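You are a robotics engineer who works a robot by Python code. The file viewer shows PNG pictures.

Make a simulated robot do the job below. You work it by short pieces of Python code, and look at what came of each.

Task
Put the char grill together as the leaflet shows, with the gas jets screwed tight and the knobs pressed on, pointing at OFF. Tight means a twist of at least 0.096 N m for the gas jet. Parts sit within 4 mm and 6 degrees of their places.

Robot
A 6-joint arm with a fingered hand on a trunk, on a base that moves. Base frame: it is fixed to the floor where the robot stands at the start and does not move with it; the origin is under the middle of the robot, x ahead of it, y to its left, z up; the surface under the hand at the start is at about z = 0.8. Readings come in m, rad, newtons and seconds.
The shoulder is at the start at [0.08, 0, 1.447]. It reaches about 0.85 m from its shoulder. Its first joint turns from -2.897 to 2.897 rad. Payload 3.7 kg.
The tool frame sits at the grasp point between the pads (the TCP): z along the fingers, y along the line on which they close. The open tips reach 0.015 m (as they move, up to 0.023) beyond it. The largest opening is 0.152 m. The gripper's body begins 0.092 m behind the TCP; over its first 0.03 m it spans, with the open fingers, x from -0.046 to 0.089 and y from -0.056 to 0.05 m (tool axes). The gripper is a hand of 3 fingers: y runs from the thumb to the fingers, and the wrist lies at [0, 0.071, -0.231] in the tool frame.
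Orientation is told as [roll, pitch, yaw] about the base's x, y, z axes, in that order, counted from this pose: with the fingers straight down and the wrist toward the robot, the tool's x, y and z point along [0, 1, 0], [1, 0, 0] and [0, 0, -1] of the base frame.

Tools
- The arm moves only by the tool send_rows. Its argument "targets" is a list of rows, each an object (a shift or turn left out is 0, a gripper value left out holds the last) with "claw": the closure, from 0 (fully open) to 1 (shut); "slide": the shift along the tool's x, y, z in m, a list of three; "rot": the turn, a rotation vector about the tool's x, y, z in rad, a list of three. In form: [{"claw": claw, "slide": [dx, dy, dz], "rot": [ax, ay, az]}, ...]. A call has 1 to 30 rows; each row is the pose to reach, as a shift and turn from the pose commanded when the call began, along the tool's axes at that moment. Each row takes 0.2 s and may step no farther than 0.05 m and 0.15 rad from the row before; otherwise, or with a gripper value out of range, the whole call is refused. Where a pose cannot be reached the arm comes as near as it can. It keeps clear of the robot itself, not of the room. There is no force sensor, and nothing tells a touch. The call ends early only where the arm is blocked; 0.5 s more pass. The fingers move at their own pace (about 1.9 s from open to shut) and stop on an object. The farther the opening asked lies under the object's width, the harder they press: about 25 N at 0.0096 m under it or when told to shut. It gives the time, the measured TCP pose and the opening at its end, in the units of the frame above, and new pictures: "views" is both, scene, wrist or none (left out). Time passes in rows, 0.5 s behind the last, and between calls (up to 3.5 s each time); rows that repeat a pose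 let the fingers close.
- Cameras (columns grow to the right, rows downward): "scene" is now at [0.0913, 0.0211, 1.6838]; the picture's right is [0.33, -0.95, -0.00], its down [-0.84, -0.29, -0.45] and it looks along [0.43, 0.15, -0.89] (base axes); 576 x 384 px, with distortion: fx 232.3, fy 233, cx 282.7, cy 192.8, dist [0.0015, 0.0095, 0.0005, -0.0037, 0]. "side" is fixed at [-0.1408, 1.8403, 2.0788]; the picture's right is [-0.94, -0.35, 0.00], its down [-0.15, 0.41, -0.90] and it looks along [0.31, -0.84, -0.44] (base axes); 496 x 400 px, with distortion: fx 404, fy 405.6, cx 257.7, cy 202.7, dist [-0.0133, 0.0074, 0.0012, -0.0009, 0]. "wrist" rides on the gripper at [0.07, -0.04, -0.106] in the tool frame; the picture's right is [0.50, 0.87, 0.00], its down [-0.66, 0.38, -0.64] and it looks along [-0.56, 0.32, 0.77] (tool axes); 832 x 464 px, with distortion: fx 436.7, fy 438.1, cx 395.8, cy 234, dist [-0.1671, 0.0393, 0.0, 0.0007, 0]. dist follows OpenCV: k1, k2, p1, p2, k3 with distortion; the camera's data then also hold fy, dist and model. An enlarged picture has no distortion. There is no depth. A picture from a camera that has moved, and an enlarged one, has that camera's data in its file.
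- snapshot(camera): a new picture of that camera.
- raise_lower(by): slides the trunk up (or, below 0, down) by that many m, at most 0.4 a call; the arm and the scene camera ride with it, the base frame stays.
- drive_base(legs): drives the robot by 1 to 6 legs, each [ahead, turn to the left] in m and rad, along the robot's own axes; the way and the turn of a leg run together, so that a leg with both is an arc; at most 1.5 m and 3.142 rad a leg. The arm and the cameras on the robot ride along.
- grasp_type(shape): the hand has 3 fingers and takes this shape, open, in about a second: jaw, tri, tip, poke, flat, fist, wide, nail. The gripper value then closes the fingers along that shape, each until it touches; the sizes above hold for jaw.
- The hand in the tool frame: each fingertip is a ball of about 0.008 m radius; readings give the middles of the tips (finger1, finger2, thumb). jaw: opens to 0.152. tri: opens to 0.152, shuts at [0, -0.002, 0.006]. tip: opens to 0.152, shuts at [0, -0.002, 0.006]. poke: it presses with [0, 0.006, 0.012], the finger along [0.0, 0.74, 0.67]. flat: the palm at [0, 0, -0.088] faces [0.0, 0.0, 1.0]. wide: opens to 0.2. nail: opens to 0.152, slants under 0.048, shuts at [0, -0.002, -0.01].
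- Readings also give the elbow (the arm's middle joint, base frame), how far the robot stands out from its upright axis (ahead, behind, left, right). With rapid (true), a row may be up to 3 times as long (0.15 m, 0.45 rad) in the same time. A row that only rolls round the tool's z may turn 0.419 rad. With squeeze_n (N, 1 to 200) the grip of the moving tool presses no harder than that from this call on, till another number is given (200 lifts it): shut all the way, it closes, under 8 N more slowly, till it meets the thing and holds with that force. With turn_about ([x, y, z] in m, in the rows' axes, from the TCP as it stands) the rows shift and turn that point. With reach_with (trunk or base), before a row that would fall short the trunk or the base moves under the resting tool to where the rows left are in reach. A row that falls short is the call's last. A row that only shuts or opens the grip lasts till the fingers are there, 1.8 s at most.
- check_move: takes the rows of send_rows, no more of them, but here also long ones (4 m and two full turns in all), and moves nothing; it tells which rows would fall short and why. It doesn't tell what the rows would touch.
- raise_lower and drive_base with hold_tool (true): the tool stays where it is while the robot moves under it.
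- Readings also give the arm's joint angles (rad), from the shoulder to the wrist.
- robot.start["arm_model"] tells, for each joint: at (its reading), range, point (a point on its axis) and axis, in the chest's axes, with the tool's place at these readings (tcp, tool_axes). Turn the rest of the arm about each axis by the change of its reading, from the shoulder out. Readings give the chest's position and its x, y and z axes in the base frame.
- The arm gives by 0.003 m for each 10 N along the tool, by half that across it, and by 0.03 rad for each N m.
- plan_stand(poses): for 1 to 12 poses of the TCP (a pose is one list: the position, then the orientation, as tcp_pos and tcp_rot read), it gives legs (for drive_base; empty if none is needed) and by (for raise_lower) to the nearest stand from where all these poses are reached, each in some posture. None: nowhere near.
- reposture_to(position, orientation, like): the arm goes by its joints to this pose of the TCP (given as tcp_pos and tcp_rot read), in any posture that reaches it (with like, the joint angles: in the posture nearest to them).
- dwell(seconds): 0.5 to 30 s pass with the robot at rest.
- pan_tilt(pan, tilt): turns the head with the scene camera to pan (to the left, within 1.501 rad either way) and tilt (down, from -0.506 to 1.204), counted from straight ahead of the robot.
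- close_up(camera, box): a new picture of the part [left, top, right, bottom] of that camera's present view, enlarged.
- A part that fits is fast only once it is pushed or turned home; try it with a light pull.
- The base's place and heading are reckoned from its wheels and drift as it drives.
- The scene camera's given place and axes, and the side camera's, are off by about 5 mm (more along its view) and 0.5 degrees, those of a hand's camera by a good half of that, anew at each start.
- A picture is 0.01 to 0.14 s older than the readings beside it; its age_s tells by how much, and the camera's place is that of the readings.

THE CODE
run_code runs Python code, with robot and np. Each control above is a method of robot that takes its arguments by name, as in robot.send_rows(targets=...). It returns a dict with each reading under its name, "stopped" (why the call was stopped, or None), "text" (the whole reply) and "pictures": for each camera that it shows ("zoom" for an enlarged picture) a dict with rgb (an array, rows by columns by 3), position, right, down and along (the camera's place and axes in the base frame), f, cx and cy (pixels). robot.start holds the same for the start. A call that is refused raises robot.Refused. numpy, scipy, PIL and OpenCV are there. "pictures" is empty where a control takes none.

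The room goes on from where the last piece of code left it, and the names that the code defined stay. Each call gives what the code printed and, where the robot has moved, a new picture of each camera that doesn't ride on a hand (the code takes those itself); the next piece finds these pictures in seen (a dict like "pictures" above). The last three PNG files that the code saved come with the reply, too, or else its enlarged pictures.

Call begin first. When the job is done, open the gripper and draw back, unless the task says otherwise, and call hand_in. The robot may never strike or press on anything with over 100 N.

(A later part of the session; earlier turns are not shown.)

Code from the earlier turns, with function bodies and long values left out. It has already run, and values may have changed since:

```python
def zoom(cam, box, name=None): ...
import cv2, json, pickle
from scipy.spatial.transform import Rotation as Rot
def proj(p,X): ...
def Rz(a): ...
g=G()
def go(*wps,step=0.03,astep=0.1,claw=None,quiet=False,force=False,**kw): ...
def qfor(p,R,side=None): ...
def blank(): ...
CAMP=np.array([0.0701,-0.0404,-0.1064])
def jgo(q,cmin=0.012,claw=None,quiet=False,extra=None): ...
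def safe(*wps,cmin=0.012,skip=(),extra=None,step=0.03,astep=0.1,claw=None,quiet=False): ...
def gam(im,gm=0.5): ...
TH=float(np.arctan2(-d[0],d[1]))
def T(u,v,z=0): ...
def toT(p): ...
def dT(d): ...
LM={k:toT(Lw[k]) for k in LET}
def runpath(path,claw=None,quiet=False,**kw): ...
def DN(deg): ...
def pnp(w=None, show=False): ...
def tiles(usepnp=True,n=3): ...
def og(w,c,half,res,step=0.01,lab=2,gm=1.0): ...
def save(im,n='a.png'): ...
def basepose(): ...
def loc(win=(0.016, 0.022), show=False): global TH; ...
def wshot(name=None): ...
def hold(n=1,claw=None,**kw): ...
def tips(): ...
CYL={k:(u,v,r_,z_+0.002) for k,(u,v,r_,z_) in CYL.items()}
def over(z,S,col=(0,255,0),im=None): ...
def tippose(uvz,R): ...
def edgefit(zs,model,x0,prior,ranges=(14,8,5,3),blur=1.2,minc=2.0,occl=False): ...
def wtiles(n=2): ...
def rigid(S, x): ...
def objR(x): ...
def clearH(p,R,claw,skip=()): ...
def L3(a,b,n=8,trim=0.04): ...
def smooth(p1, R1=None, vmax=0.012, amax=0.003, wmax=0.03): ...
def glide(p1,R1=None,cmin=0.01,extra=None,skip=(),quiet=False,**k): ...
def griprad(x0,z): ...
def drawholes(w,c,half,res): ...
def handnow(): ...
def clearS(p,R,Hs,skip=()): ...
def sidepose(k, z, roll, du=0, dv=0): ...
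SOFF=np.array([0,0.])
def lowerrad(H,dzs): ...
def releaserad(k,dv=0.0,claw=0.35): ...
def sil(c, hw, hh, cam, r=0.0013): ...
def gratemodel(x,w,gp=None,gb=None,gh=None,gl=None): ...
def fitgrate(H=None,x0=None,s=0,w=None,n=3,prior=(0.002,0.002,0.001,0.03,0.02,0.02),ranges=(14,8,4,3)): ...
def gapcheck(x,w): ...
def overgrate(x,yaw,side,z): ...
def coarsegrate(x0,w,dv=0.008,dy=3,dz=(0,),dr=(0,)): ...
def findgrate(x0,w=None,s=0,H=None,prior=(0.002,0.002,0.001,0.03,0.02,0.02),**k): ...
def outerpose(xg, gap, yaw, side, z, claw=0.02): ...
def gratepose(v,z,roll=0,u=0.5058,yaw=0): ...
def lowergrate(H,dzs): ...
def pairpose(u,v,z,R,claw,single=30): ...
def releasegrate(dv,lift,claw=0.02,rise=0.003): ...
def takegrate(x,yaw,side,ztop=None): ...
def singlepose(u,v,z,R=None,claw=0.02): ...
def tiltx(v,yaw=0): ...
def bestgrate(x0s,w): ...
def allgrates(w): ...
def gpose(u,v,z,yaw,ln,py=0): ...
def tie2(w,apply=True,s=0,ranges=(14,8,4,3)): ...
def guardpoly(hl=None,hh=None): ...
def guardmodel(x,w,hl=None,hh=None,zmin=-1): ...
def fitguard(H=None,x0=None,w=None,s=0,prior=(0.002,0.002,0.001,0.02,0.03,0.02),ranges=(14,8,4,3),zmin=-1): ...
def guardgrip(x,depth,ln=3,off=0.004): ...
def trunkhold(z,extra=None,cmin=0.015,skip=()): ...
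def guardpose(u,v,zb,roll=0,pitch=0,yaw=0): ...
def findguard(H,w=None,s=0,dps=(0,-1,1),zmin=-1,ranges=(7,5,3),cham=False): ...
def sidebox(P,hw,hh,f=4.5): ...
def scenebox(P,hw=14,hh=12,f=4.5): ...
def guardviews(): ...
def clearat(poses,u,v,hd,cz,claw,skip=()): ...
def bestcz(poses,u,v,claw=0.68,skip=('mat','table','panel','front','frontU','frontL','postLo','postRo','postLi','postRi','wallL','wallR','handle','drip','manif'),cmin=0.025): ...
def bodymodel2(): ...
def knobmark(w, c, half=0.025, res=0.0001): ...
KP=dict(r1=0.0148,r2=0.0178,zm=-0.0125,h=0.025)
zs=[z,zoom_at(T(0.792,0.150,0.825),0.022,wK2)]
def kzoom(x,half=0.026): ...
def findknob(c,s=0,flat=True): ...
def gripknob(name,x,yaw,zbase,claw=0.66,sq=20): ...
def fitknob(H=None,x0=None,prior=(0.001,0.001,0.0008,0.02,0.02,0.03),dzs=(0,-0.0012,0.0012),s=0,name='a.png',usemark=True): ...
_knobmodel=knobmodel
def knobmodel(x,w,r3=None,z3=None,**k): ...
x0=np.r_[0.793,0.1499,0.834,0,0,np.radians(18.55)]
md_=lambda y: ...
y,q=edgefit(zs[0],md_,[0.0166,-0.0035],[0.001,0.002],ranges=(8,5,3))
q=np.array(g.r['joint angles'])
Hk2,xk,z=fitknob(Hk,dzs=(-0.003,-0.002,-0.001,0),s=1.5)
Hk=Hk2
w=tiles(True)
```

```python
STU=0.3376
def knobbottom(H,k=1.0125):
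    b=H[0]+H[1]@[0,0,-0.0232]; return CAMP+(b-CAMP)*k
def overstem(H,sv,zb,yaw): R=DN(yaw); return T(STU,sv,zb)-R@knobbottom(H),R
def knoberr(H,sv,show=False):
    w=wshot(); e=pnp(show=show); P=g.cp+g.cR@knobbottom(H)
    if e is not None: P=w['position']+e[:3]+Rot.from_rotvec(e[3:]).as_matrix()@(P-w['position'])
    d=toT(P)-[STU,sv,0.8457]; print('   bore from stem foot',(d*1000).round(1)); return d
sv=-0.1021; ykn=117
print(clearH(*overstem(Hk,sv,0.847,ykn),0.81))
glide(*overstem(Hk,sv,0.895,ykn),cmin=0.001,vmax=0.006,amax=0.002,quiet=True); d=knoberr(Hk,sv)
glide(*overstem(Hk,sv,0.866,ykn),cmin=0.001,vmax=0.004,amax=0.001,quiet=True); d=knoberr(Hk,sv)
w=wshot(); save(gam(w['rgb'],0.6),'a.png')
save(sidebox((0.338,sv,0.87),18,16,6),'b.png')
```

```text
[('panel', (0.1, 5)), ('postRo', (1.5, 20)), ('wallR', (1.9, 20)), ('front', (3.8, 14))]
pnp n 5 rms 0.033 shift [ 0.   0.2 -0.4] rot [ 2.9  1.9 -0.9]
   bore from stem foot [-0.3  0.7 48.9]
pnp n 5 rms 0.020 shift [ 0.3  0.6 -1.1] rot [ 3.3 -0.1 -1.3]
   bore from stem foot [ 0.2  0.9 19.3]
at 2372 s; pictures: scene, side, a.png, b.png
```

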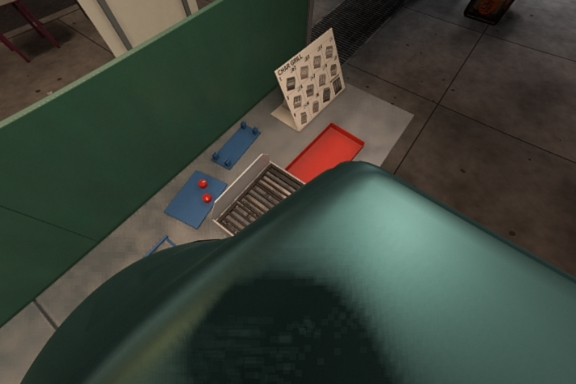

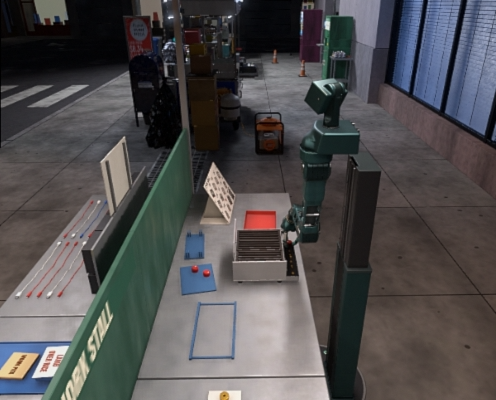

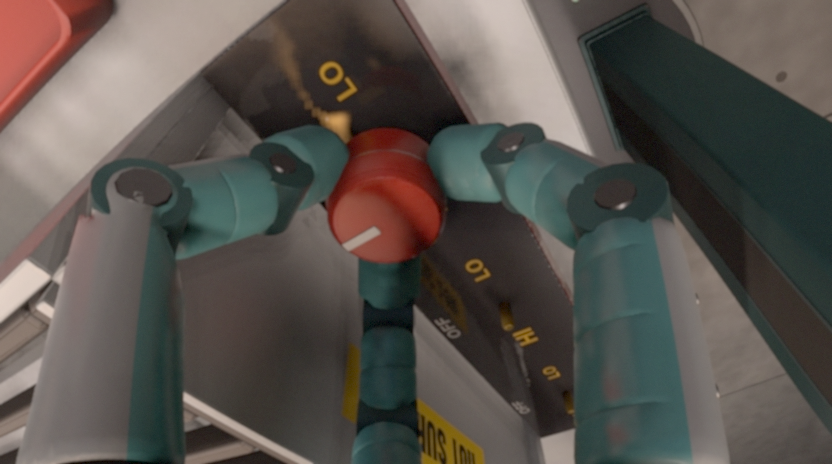

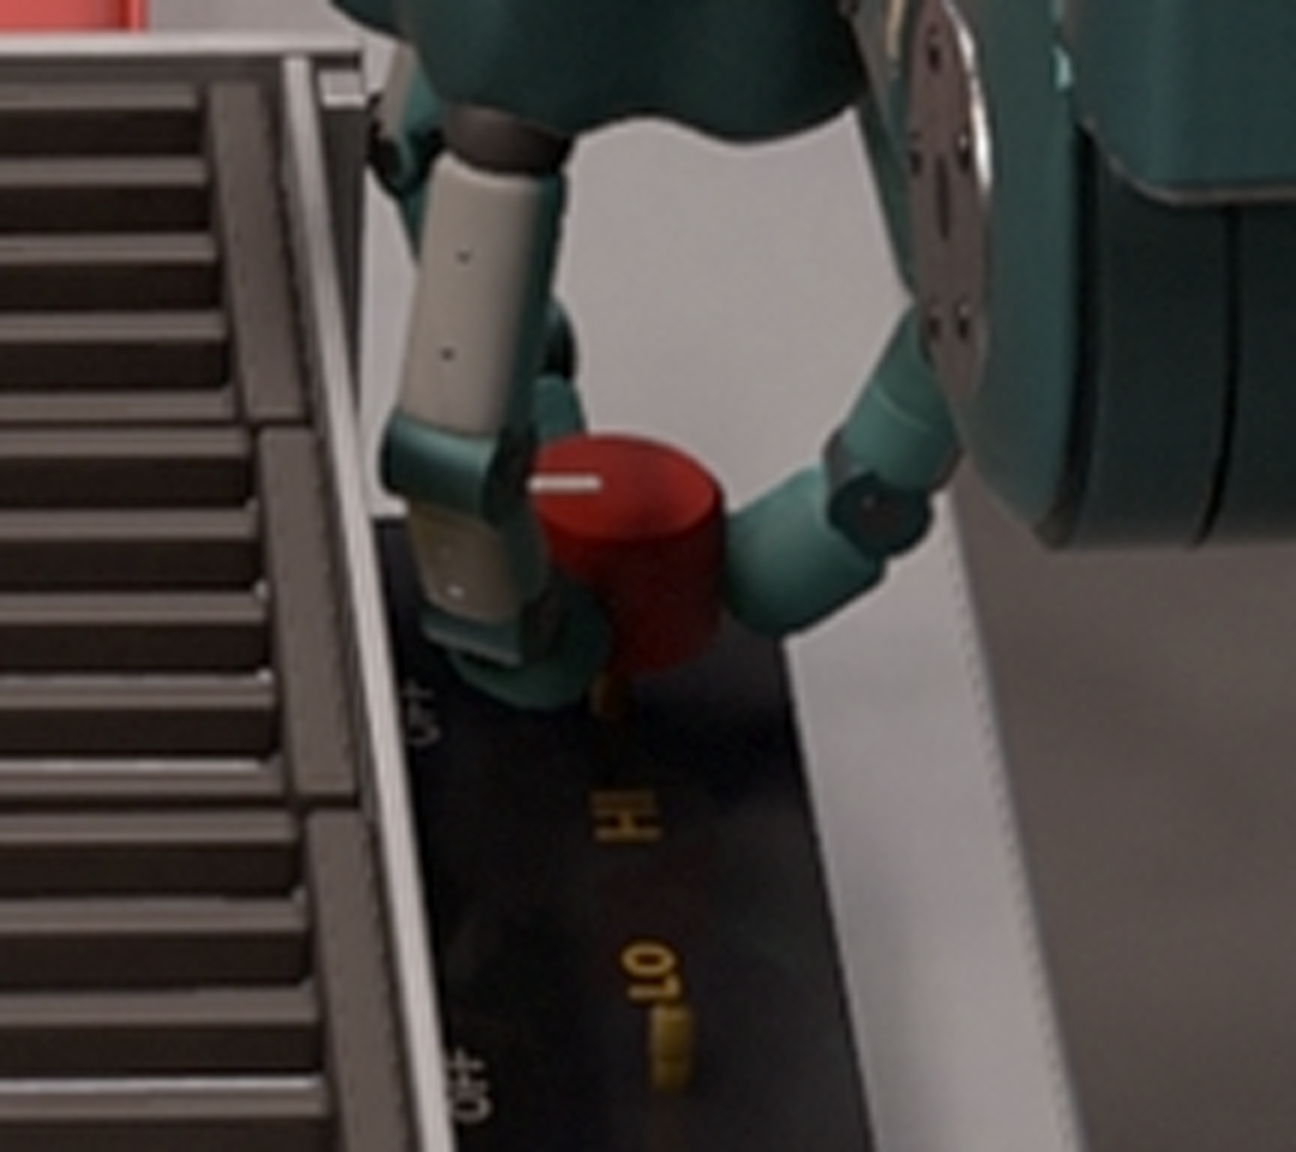

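```python
def knobbottom(H,k=1.02):
    b=H[0]+H[1]@[0,0,-0.0232]; return CAMP+(b-CAMP)*k
runpath(smooth(g.p+Rz(TH)@[-0.0007,-0.0013,-0.002],vmax=0.001,amax=0.001),quiet=True); d=knoberr(Hk,sv)
g.free=False; p0=g.p.copy()
for dz in (0.002,0.004,0.006,0.008,0.010,0.012,0.014):
    runpath(smooth(p0+[0,0,-dz],vmax=0.001,amax=0.001),quiet=True)
    d=knoberr(Hk,sv); H1,xk,z=fitknob(Hk,dzs=(0,)); e=dT(g.cp-g.p); print('  dz',dz,'give',(e*1000).round(1))
    if e[2]>0.0025: break
save(sidebox((0.338,sv,0.87),18,16,6),'b.png')
```

```text
pnp n 5 rms 0.036 shift [ 0.2  0.6 -0.7] rot [ 1.6  0.1 -1.5]
   bore from stem foot [-0.4 -0.5 16.3]
pnp n 5 rms 0.023 shift [0.7 1.3 0.2] rot [-0.8  1.2 -0.7]
   bore from stem foot [-0.4 -0.4 14.8]
knob [ 335.3 -104.5  886. ] mm, [-1.2  -1.44  0.92] deg (0.09, 48) in hand [  2.4  -1.8 -11.4] change [-0.1  0.1 -0. ] [-0.5 -0.2 -0.1]
  dz 0.002 give [-0.3 -0.5 -0.3]
pnp n 4 rms 0.015 shift [-0.3 -0.2 -0.6] rot [-1.   1.2 -0.6]
   bore from stem foot [-0.5 -0.6 13.9]
knob [ 336.2 -103.2  885.9] mm, [-1.2  -1.29  1.03] deg (0.38, 48) in hand [  2.4  -1.8 -11.5] change [-0.1  0.1 -0.1] [-0.4 -0.1 -0. ]
  dz 0.004 give [0.6 0.9 1.5]
pnp n 5 rms 0.025 shift [0.4 1.4 0.2] rot [-0.4  1.2 -0.4]
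   bore from stem foot [-0.4 -0.6 10.9]
knob [ 335.6 -104.9  882.1] mm, [-1.15 -1.36  1.19] deg (0.43, 48) in hand [  2.4  -1.9 -11.5] change [-0.1  0.  -0.1] [-0.4 -0.2  0.1]
  dz 0.006 give [-0.  -0.7 -0.2]
pnp n 5 rms 0.025 shift [ 0.3  0.  -0.1] rot [ 0.   1.4 -0. ]
   bore from stem foot [ 0.  -0.   8.4]
knob [ 336.1 -103.   880. ] mm, [-1.23 -1.34  1.02] deg (0.11, 48) in hand [  2.5  -1.8 -11.6] change [-0.1  0.1 -0.2] [-0.5 -0.1  0. ]
  dz 0.008 give [ 0.6  1.1 -0.4]
pnp n 4 rms 0.011 shift [ 0.4  0.8 -1.1] rot [-0.5  0.9 -0.9]
   bore from stem foot [-0.2 -0.5  6.7]
knob [ 335.6 -104.2  879.4] mm, [-1.15 -1.32  1.09] deg (0.46, 48) in hand [  2.5  -1.8 -11.7] change [-0.1  0.1 -0.3] [-0.4 -0.1  0. ]
  dz 0.01 give [ 0.1 -0.1  0.9]
pnp n 5 rms 0.025 shift [ 0.7  0.3 -0. ] rot [0.8 0.5 0.3]
   bore from stem foot [-0.1 -0.3  3.9]
knob [ 335.5 -103.7  875.5] mm, [-0.95 -1.28  1.19] deg (0.42, 48) in hand [  2.5  -1.8 -11.7] change [-0.1  0.1 -0.3] [-0.2 -0.1  0.2]
  dz 0.012 give [-0.1  0.4 -1. ]
pnp n 5 rms 0.028 shift [ 1.2  0.5 -0.5] rot [ 1.   1.  -0.2]
   bore from stem foot [-0.2 -0.4  2.9]
knob [ 335.  -104.   874.9] mm, [-1.22 -1.55  0.92] deg (0.36, 48) in hand [  2.5  -1.8 -11.7] change [-0.1  0.1 -0.3] [-0.5 -0.4 -0.1]
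  dz 0.014 give [-0.6  0.1  0.4]
at 2383 s; pictures: scene, side, b.png
```

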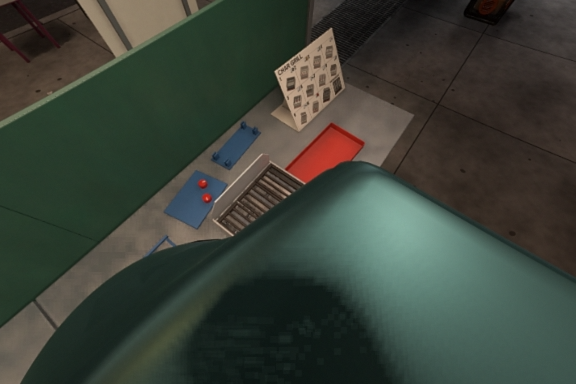

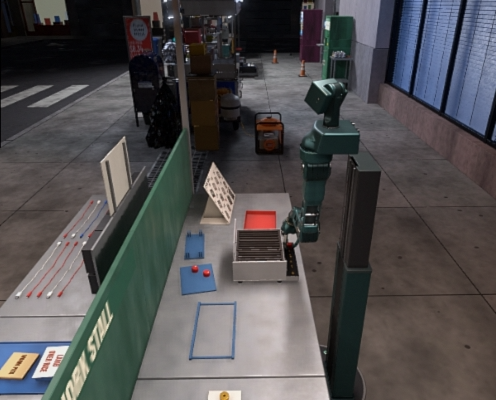

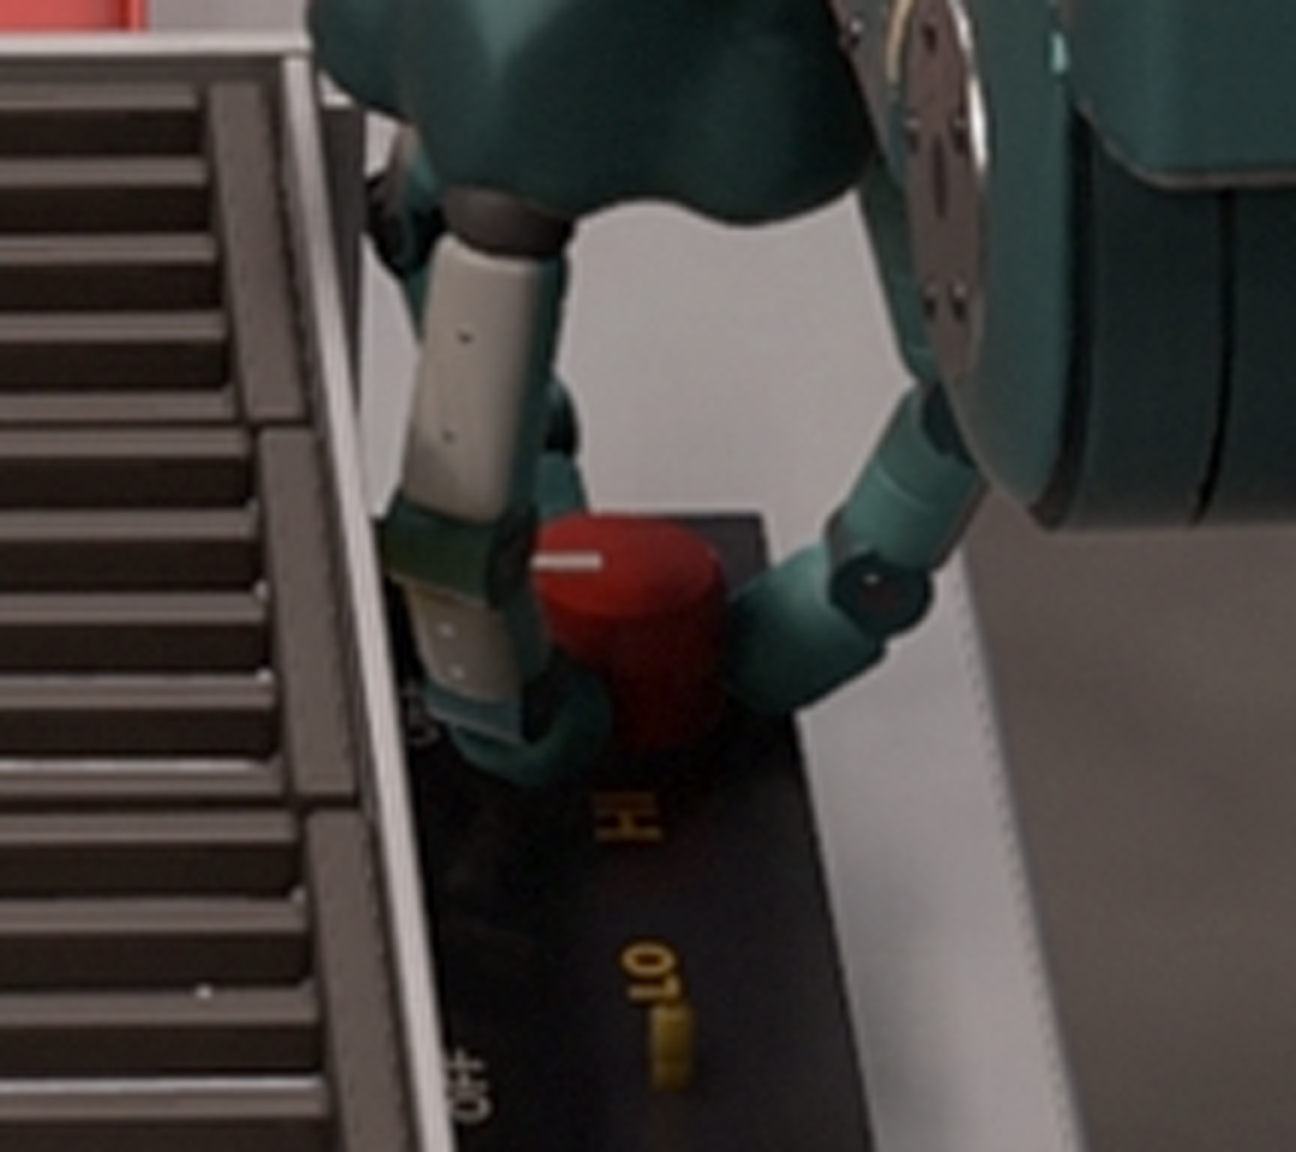

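```python
for dz in (0.0155,0.017,0.0185,0.020,0.0215,0.023):
    runpath(smooth(p0+[0,0,-dz],vmax=0.001,amax=0.001),quiet=True)
    d=knoberr(Hk,sv); H1,xk,z=fitknob(Hk,dzs=(0,0.001)); e=dT(g.cp-g.p); print('  dz',dz,'give',(e*1000).round(1))
    if e[2]>0.0055: break
print(tips())
save(sidebox((0.338,sv,0.87),18,16,6),'b.png')
```

```text
pnp n 4 rms 0.023 shift [ 0.5  1.3 -0.2] rot [-1.   0.9 -0.7]
   bore from stem foot [-0.1 -0.2  0.7]
knob [ 335.8 -104.3  872.6] mm, [-0.75 -0.98  1.2 ] deg (0.42, 48) in hand [  2.4  -1.9 -11.7] change [-0.2  0.  -0.3] [-0.1  0.2  0.1]
  dz 0.0155 give [ 0.1 -0.2 -0.5]
pnp n 4 rms 0.039 shift [ 0.2  0.8 -0.4] rot [ 1.8  1.5 -0.6]
   bore from stem foot [-0.4 -0.3  0.6]
knob [ 336.1 -104.4  872.7] mm, [-0.57 -0.49  0.87] deg (0.45, 48) in hand [  2.3  -2.1 -11.9] change [-0.2 -0.2 -0.5] [ 0.3  0.8 -0.2]
  dz 0.017 give [ 0.3 -0.1  0.9]
pnp n 3 rms 0.006 shift [ 0.5  0.1 -0.4] rot [-0.2  0.2 -0.6]
   bore from stem foot [-0.3 -0.2  0.1]
knob [ 335.7 -103.4  872.5] mm, [-0.51 -0.5   0.94] deg (0.43, 48) in hand [  2.3  -2.2 -12.1] change [-0.3 -0.2 -0.7] [ 0.6  0.7 -0.1]
  dz 0.0185 give [-0.2  0.9  2.1]
pnp n 3 rms 0.020 shift [ 0.8  0.5 -0.7] rot [ 0.2  0.7 -0.7]
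   bore from stem foot [-0.3 -0.1 -0.4]
knob [ 335.5 -103.5  872.5] mm, [-0.48 -0.66  0.94] deg (0.44, 48) in hand [  2.1  -2.1 -12.3] change [-0.4 -0.2 -0.9] [ 0.7  0.7 -0.1]
  dz 0.02 give [-0.5  0.6  3.3]
pnp n 3 rms 0.019 shift [ 0.7  0.2 -0.8] rot [ 0.5  0.1 -0.7]
   bore from stem foot [-0.3 -0.4 -0.5]
knob [ 335.6 -103.4  872.7] mm, [-0.67 -0.73  0.71] deg (0.46, 48) in hand [  2.1  -2.1 -12.6] change [-0.4 -0.2 -1.2] [ 0.5  0.5 -0.3]
  dz 0.0215 give [-0.4  0.7  4.7]
pnp n 4 rms 0.029 shift [ 1.4  0.9 -0.2] rot [0.6 1.1 1. ]
   bore from stem foot [-0.2 -0.1 -1.1]
knob [ 335.2 -103.9  871.9] mm, [-0.61 -0.76  0.64] deg (0.42, 48) in hand [  2.1  -2.  -12.9] change [-0.4 -0.1 -1.5] [ 0.7  0.6 -0.3]
  dz 0.023 give [-0.8  0.1  5.1]
tips [[18.5, 11.1, 3.9], [-18.7, 11.9, 3.3], [-0.6, -22.3, 4.5]] circle c [-0.4 -0.3] r 22.0 w 34.4
at 2389 s; pictures: scene, side, b.png
```

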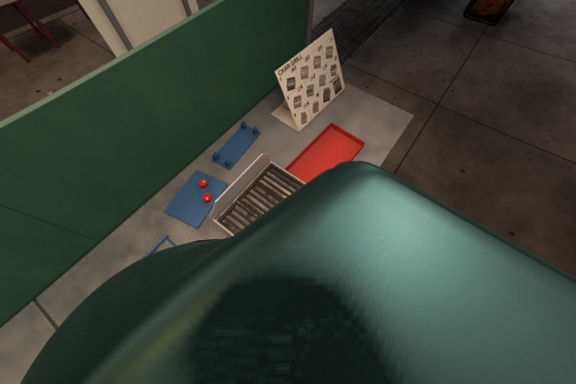

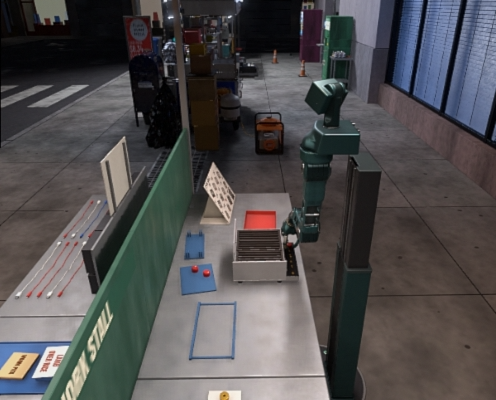

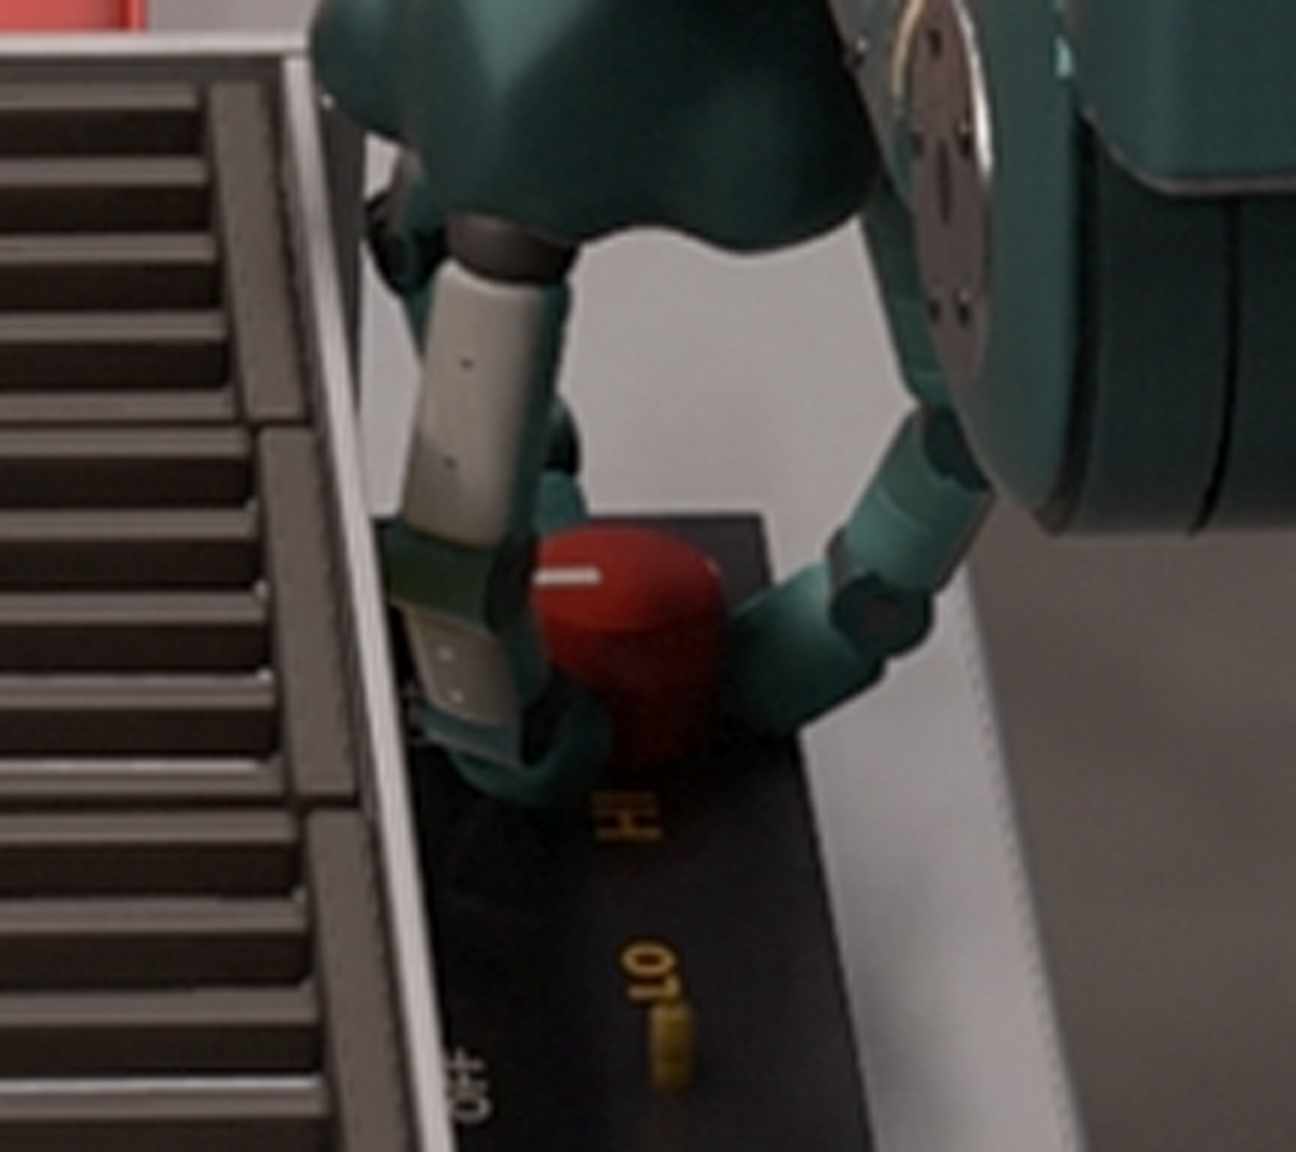

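```python
def sidemark(sv):
    sp=robot.snapshot(camera='side')['pictures']['side']; uv=np.round(proj(sp,T(0.338,sv,0.87))[0]+SOFF)
    zz=zoom('side',[uv[0]-41,uv[1]-33,uv[0]+41,uv[1]+33]); im=zz['rgb'].astype('f4'); Hh,Ww=im.shape[:2]; c=im[Hh//2-30:Hh//2+30,Ww//2-40:Ww//2+40]
    red=((c[...,0]>1.8*c[...,1])&(c[...,0]>50)).astype('u1'); n,lab,st,ce=cv2.connectedComponentsWithStats(red); k=1+st[1:,4].argmax()
    hm=cv2.fillConvexPoly(np.zeros_like(red),cv2.convexHull(cv2.findNonZero((lab==k).astype('u1'))),1)
    wt=np.clip(c[...,2]-70,0,None)*cv2.erode(hm,np.ones((3,3),'u1')); yy,xx=np.mgrid[:c.shape[0],:c.shape[1]]
    return -(wt*yy).sum()/wt.sum()/(6*404/2170*0.82)
m0=sidemark(sv); print(m0)
for dz in (0.020,0.018,0.0165,0.015,0.0138):
    runpath(smooth(p0+[0,0,-dz],vmax=0.001,amax=0.001),quiet=True)
    H1,xk,z=fitknob(Hk,dzs=(0,0.001,-0.001)); e=dT(g.cp-g.p); m=sidemark(sv)-m0; print('  dz',dz,'give',(e*1000).round(1),'knob rose mm %.2f'%m)
    if m>1.0: break
blank()
```

```text
-32.28018897680127
knob [ 335.5 -104.1  872.2] mm, [-0.63 -0.57  0.83] deg (0.44, 48) in hand [  2.1  -2.  -12.6] change [-0.4 -0.1 -1.2] [ 0.5  0.7 -0.2]
  dz 0.02 give [-0.4 -0.1  2.7] knob rose mm -0.00
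knob [ 335.4 -104.1  872.2] mm, [-0.65 -0.69  0.68] deg (0.47, 48) in hand [  2.2  -2.  -12.4] change [-0.4 -0.  -1. ] [ 0.3  0.5 -0.3]
  dz 0.018 give [-0.4 -0.1  1. ] knob rose mm 0.00
knob [ 335.7 -104.4  872.6] mm, [-0.56 -0.57  0.74] deg (0.43, 48) in hand [  2.2  -2.  -12.2] change [-0.3 -0.  -0.8] [ 0.3  0.6 -0.2]
  dz 0.0165 give [-0.2 -0.3  0.1] knob rose mm -0.01
knob [ 335.7 -104.3  872.6] mm, [-0.53 -0.58  0.68] deg (0.45, 48) in hand [  2.3  -2.  -12.1] change [-0.3 -0.  -0.7] [ 0.2  0.6 -0.3]
  dz 0.015 give [-0.1 -0.2 -1.3] knob rose mm -0.01
knob [ 335.7 -104.5  872.9] mm, [-0.43 -0.35  1.01] deg (0.38, 48) in hand [  2.3  -2.  -12. ] change [-0.2 -0.1 -0.6] [ 0.4  0.9 -0. ]
  dz 0.0138 give [-0.1 -0.3 -2.1] knob rose mm 0.00
at 2395 s; pictures: scene, side, a.png
```

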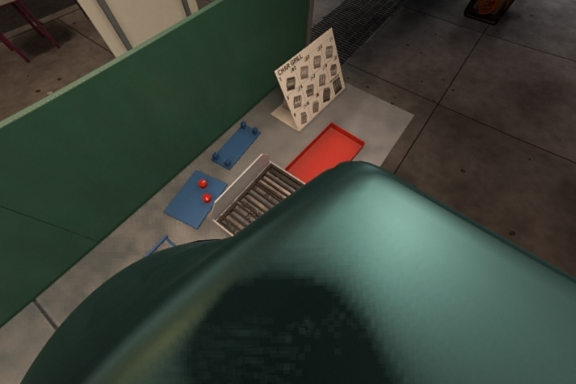

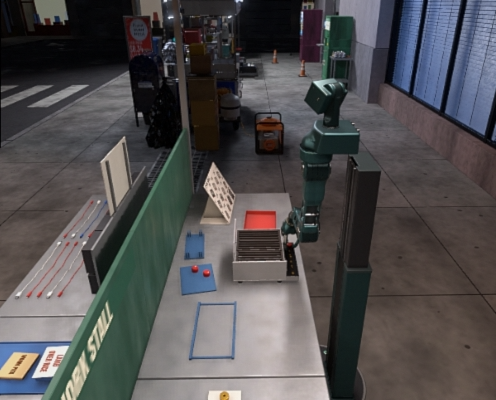

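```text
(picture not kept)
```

```python
def leaveknob(p0,dzn):
    runpath(smooth(p0+[0,0,-dzn-0.003],vmax=0.001,amax=0.001),quiet=True)
    runpath(smooth(p0+[0,0,-dzn],vmax=0.001,amax=0.001),quiet=True)
    hold(4,0.735); print(tips()); g.free=True
    go((g.p+[0,0,0.018],None),step=0.003,quiet=True)
    go((g.p+Rz(TH)@[-0.004,0,0.02],None),step=0.006,quiet=True)
def checkknob(sv):
    w=tiles(True); m=knobmark(w,(STU,sv,0.8705)); print('mark',(m[0]*1000).round(1),'az %.1f'%m[1],(m[2]*1000).round(1)); return w
leaveknob(p0,0.0162)
CYL['kR']=(STU,sv,0.018,0.871)
safe(tippose((0.325,-0.105,0.93),DN(120)),cmin=0.004,step=0.01,quiet=True); hold(3,0.6)
w=checkknob(sv); save(gam(w['rgb'],0.6),'a.png')
save(sidebox((0.338,sv,0.87),18,16,6),'b.png')
```

```text
tips [[24.1, 14.2, 6.1], [-23.5, 14.6, 5.5], [0.2, -28.6, 5.7]] circle c [ 0.2 -0.5] r 28.1 w 39.4
pnp n 6 rms 0.106 shift [ 0.7  1.2 -1. ] rot [ 0.6  1.7 -0.2]
mark [ 346.1 -101.8] az 2.1 [11.8  3.1]
at 2406 s; pictures: scene, side, a.png, b.png
```

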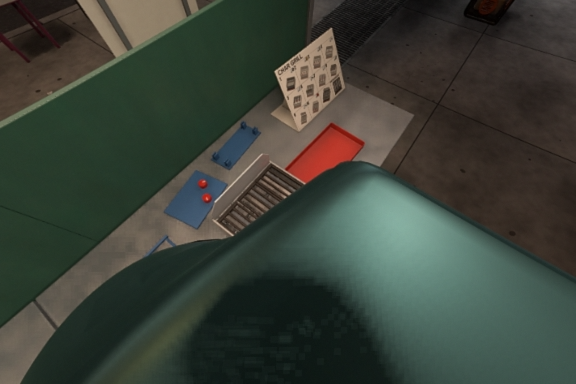

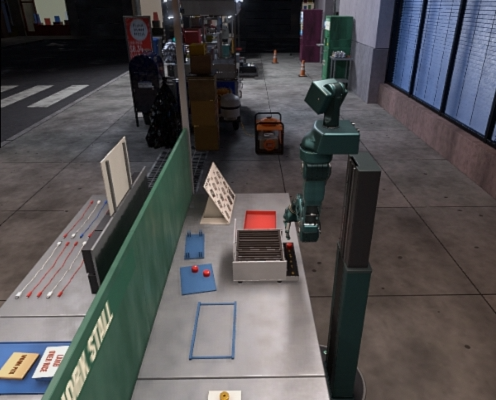

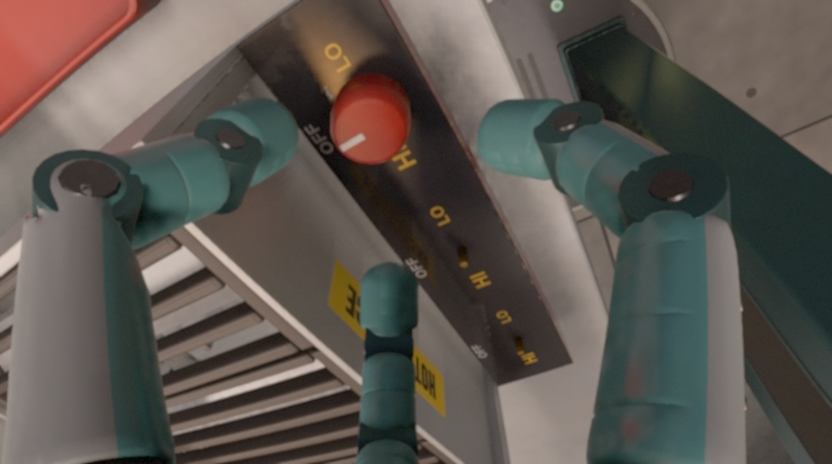

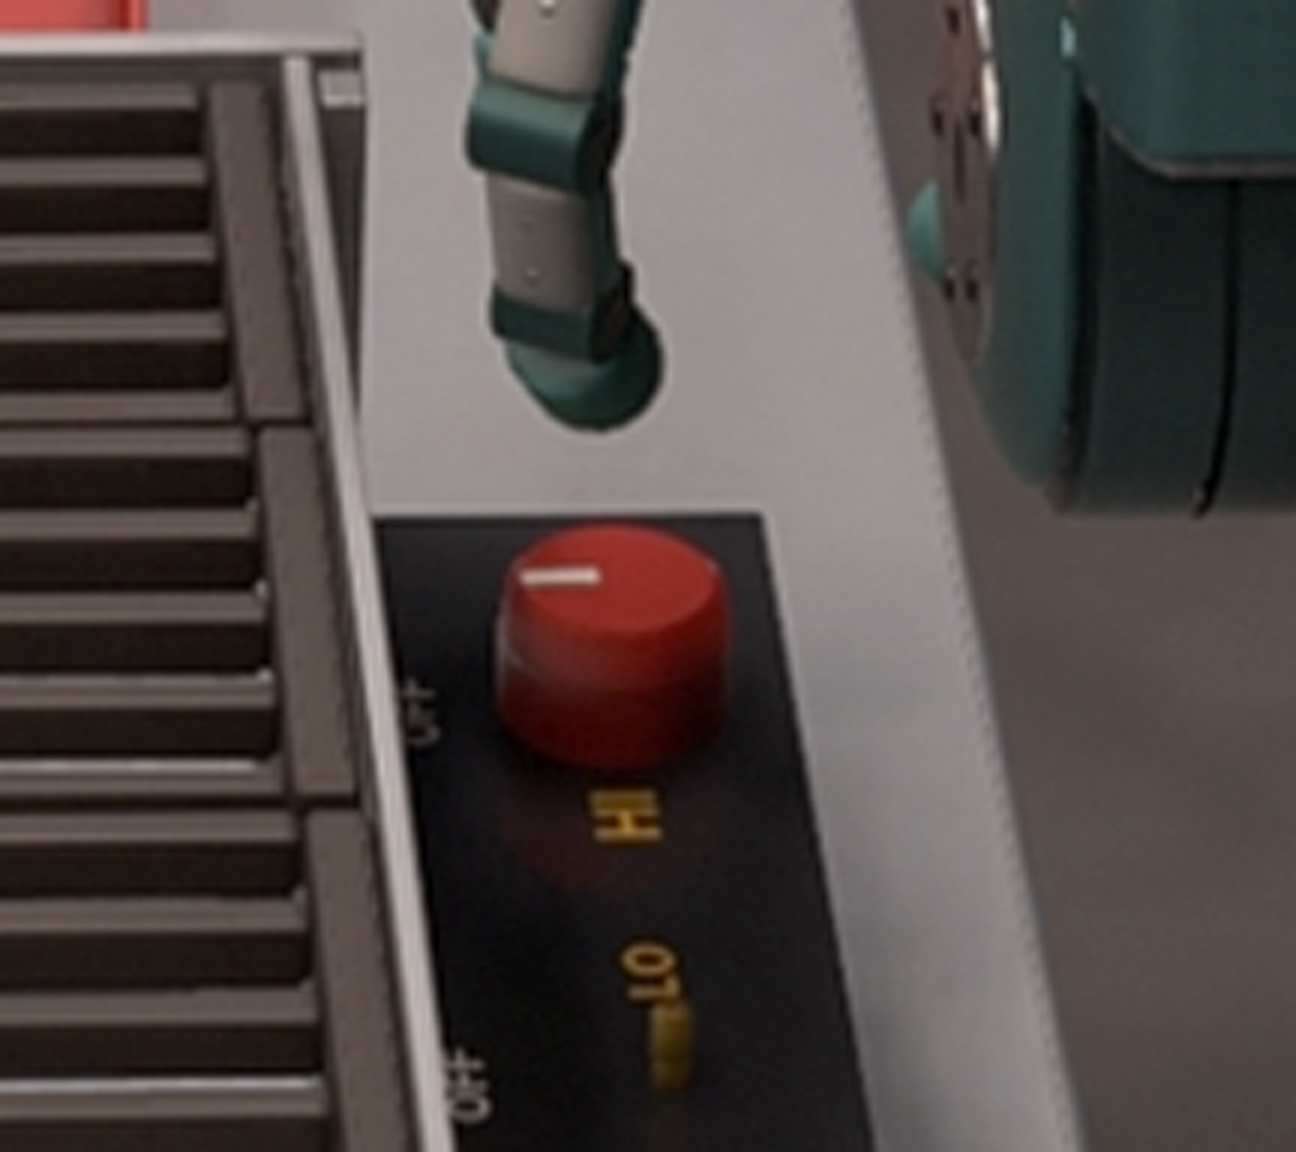

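```python
b,h=basepose(); print(b,h)
def yawrange(u,v,z,cz,claw=0.66,skip=('mat','table'),cmin=0.02,mm=0.12):
    out=[]
    for y in range(-180,180,10):
        m,c=clearat([tippose((u,v,zz),DN(y)) for zz in (z,z+0.05)],b[0],b[1],h,cz,claw,skip)
        if m>mm and c[0]>cmin: out.append(y)
    return out
for cz in (1.32,1.38,1.44,1.47):
    print(cz)
    for nm,(u,v,z) in dict(B=(0.78,0.0875,0.82),C=(0.844,0.0495,0.82),matL=(0.80,0.19,0.82),tab=(0.54,0.33,0.813),inrack=(0.705,0.42,0.813)).items():
        print('   ',nm,yawrange(u,v,z,cz,skip=('mat','table','grates')))
blank()
```

```text
[0.2013 0.2856] -0.7040934177866031
1.32
    B [70, 80, 90]
    C [-180, 140]
    matL [-90, 70, 80, 90, 100, 110, 120, 130, 140, 150]
    tab [-150, -140, -130, -120, 140, 150, 160, 170]
    inrack [-180, -140, -130, -120, -110, -100, -90, 120, 130, 140, 150, 160, 170]
1.38
    B [100, 110]
    C []
    matL [-170, -160, -130, -120, 100, 110, 120, 130, 140, 150]
    tab [-150, -140, -130, -120, -110, -100, 120, 130, 140, 150, 160, 170]
    inrack [-180, -140, -130, -120, -110, -100, -90, -80, -70, 100, 110, 120, 130, 140, 150, 160, 170]
1.44
    B []
    C []
    matL [-180, -170, -160, 140, 150, 160]
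    tab [-180, -160, -150, -140, -130, -120, -110, -100, -90, -80, 100, 110, 120, 130, 140, 150, 160, 170]
    inrack [-180, -150, -140, -130, -120, -110, -100, -90, -80, -70, 100, 110, 120, 130, 140, 150, 160, 170]
1.47
    B []
    C []
    matL []
    tab [-180, -160, -150, -140, -130, -120, -110, -100, -90, -80, -70, 90, 100, 110, 120, 130, 140, 150, 160, 170]
    inrack [-180, -150, -140, -130, -120, -110, -100, -90, 130, 140, 150, 160, 170]
at 2406 s; pictures: a.png
```

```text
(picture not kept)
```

```python
def fromstems():
    safe(tippose((0.32,toT(g.p)[1],1.0),DN(120)),cmin=0.004,step=0.02,quiet=True)
    q=np.array(g.r['joint angles']); jgo([q[0],0.1,0,2.4,0,-1.5,2.3],cmin=0.03,quiet=True); jgo([0,0.1,0,2.4,0,-1.5,2.3],cmin=0.04,quiet=True)
def home(side):
    q=np.array(g.r['joint angles']); jgo([0,0.1,0,2.4,0,-1.5,2.3*np.sign(q[6])],cmin=0.03,quiet=True) if np.abs(q[:6]-[0,0.1,0,2.4,0,-1.5]).max()>0.05 else None
    if np.sign(q[6])!=-side: jgo([0,0.1,0,2.4,0,-1.5,-2.3*side],cmin=0.04,quiet=True)
def tostems(sv):
    home(-1); jgo([1.5,0.1,0,2.4,0,-1.5,2.3],cmin=0.04,quiet=True); jgo(qfor(*tippose((0.32,sv,1.0),DN(120))),cmin=0.025,quiet=True)
fromstems(); home(1)
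jgo(qfor(*tippose((0.76,0.24,1.0),DN(110))),cmin=0.04,quiet=True)
trunkhold(1.38)
safe(tippose((0.79,0.17,0.93),DN(105)),tippose((0.78,0.0875,0.89),DN(105)),cmin=0.02,step=0.02)
xk=findknob((0.78,0.0875,0.834),s=1.2)
save(sidebox((0.70,0.12,0.95),40,32,3),'b.png')
```

```text
chest 1.3824 tcp [0.7595 0.2394 1.0068] stopped None
at T [0.78   0.088  0.8935] yaw 105.1 d [ 0.   0.5 -2.5] da [5. 0. 1.] w 0.0612 cz 1.3819
knob [779.8  89.6 835. ] mm, [  1.75  -0.51 159.06] deg (0.44, 84) in hand [ 0.4  1.3 59.5]
at 2437 s; pictures: scene, side, a.png, b.png
```

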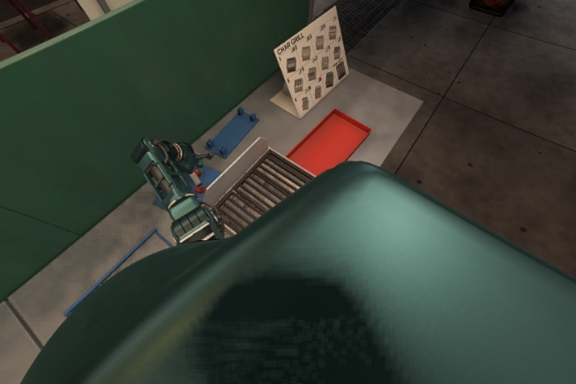

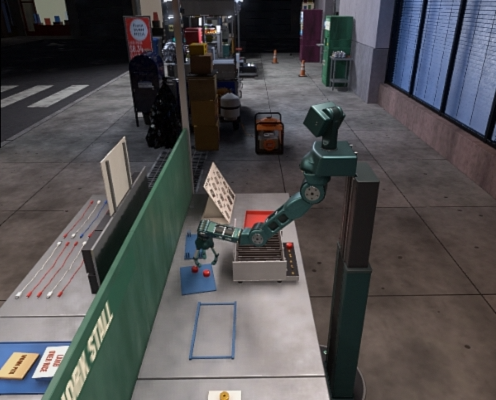

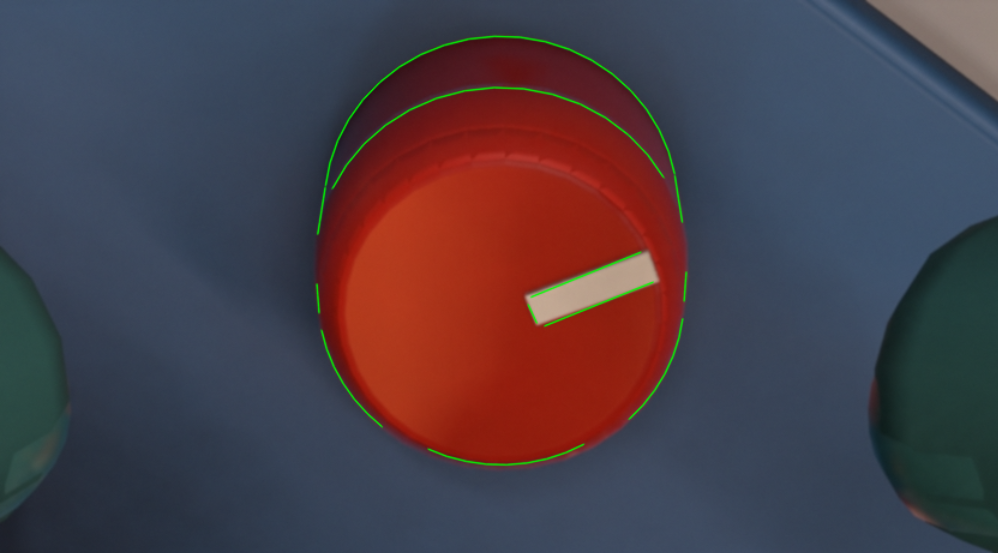

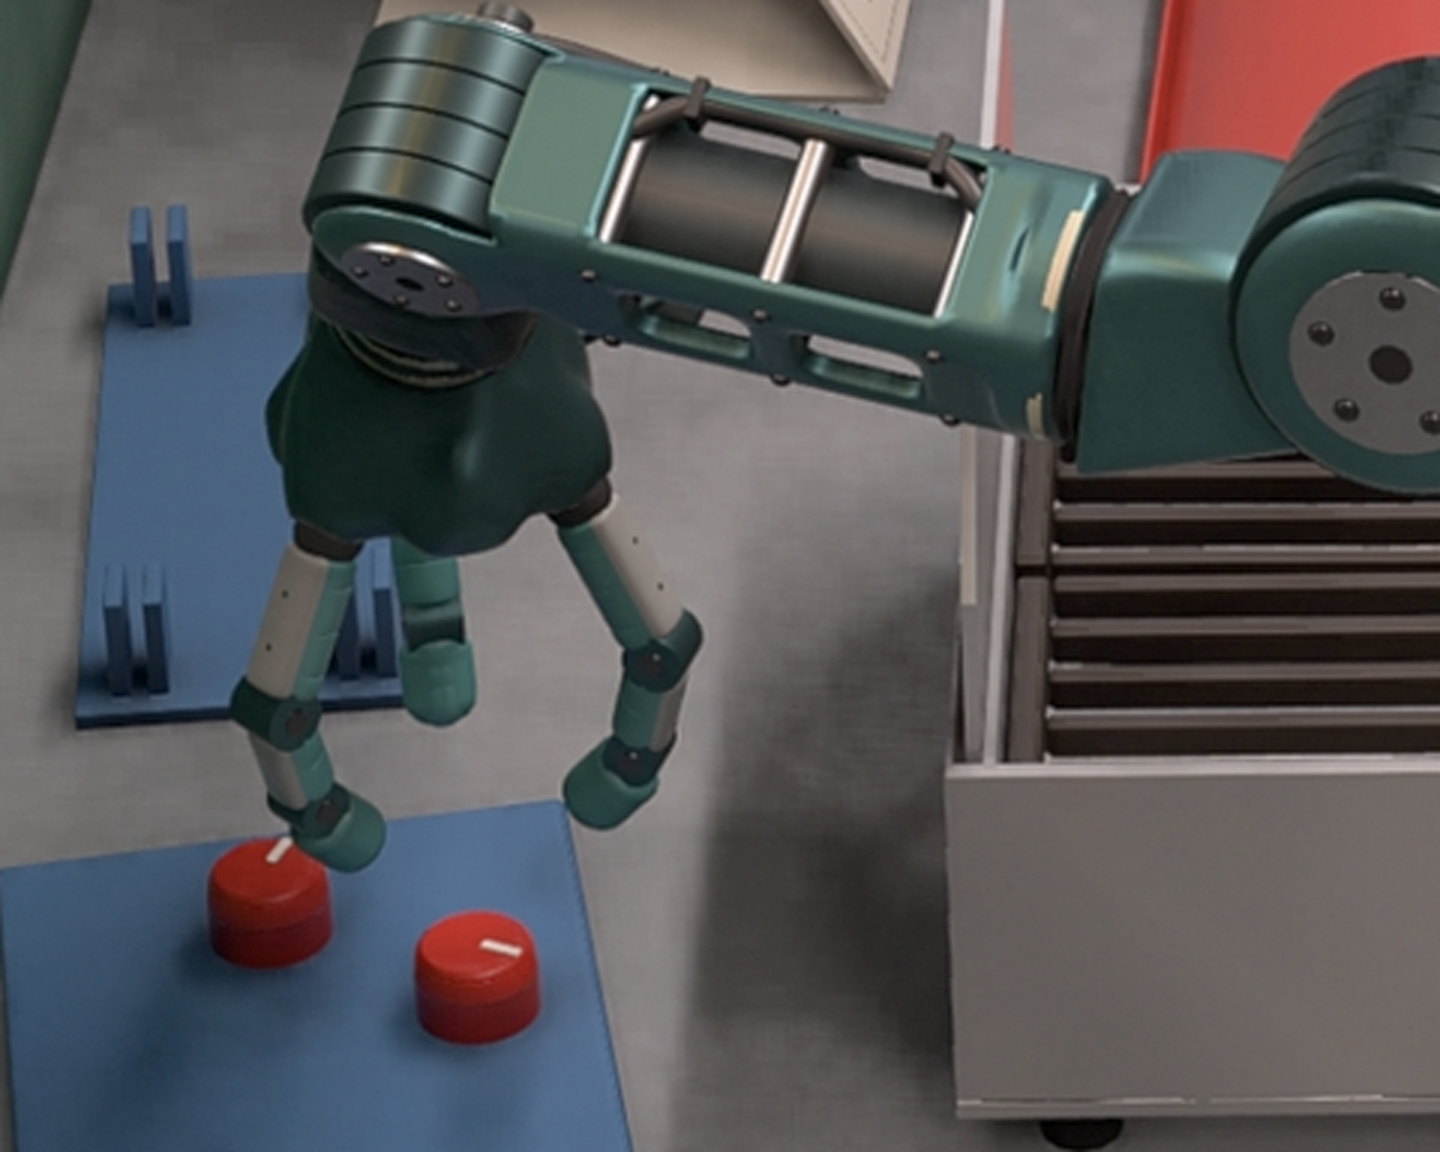

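```python
for yaw in (100,105,110,115):
    print(yaw,[clearat([tippose((0.78,0.0893,0.8205),DN(yaw))],b[0],b[1],h,cz,0.66,('mat','table')) for cz in (1.36,1.382,1.40)])
CYL['knB']=(xk[0],xk[1],0.018,0.834); xk[3:5]=0; xk[2]=0.834
def gripknob(name,x,yaw,claw=0.66,sq=20,depth=0.0135):
    R=DN(yaw); sk=(name,); zt=x[2]; fl=dict(prior=(0.001,0.001,0.0003,0.002,0.002,0.02),dzs=(0,))
    safe(tippose((x[0],x[1],zt+0.022),R),cmin=0.008,step=0.01,astep=0.08,claw=claw,skip=sk,quiet=True); hold(2,claw)
    x=fitknob(x0=x,**fl)[1]; x[3:5]=0; x[2]=zt
    glide(*tippose((x[0],x[1],zt-0.008),R),cmin=0.002,skip=sk,vmax=0.005,amax=0.002,quiet=True)
    x=fitknob(x0=x,**fl)[1]; x[3:5]=0; x[2]=zt; g.free=False
    glide(*tippose((x[0],x[1],zt-depth),R),cmin=-0.002,skip=sk,vmax=0.002,amax=0.001,quiet=True); wshot(); print('give',(dT(g.cp-g.p)*1000).round(1))
    hold(2,0.73); hold(5,1.0,squeeze_n=sq); print(tips())
    H,x,z=fitknob(x0=x,dzs=(0,0.0012,0.0024,0.0036))
    runpath(smooth(g.p+[0,0,0.012],vmax=0.003,amax=0.001),quiet=True); g.free=True; CYL.pop(name,None)
    H,x,z=fitknob(H,s=1.2); print(tips())
    return H,x
Hk,xk=gripknob('knB',xk,107)
```

```text
100 [(0.49, (0.03, 'guard')), (0.32, (0.04, 'guard')), (0.05, (0.055, 'guard'))]
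105 [(0.54, (0.026, 'guard')), (0.39, (0.034, 'guard')), (0.21, (0.045, 'guard'))]
110 [(0.59, (0.021, 'guard')), (0.45, (0.029, 'guard')), (0.3, (0.038, 'guard'))]
115 [(0.63, (0.017, 'guard')), (0.5, (0.024, 'guard')), (0.37, (0.032, 'guard'))]
knob [779.   90.3 834. ] mm, [  1.79  -0.75 159.2 ] deg (0.46, 84) in hand [ 0.7  0.8 28. ] 
knob [779.   90.6 833.5] mm, [ -0.02   0.01 156.68] deg (0.47, 84) in hand [ 0.3  0.5 -1. ] 
give [ 1.2 -0.8 -0.4]
tips [[19.0, 10.7, 4.0], [-19.6, 12.0, 5.3], [0.2, -22.2, 5.4]] circle c [-0.7  0.1] r 22.3 w 34.1
knob [779.1  87.9 836.8] mm, [ -3.4   -1.5  157.09] deg (0.22, 47) in hand [  1.8  -1.6 -10.7] 
knob [778.2  88.5 849.2] mm, [ -3.17  -1.9  157.05] deg (0.25, 46) in hand [  1.7  -1.6 -10.6] change [-0.1 -0.   0.1] [ 0.1 -0.4 -0. ]
tips [[19.0, 10.7, 4.0], [-19.6, 12.0, 5.3], [0.2, -22.2, 5.4]] circle c [-0.7  0.1] r 22.3 w 34.1
at 2446 s; pictures: scene, side, a.png
```

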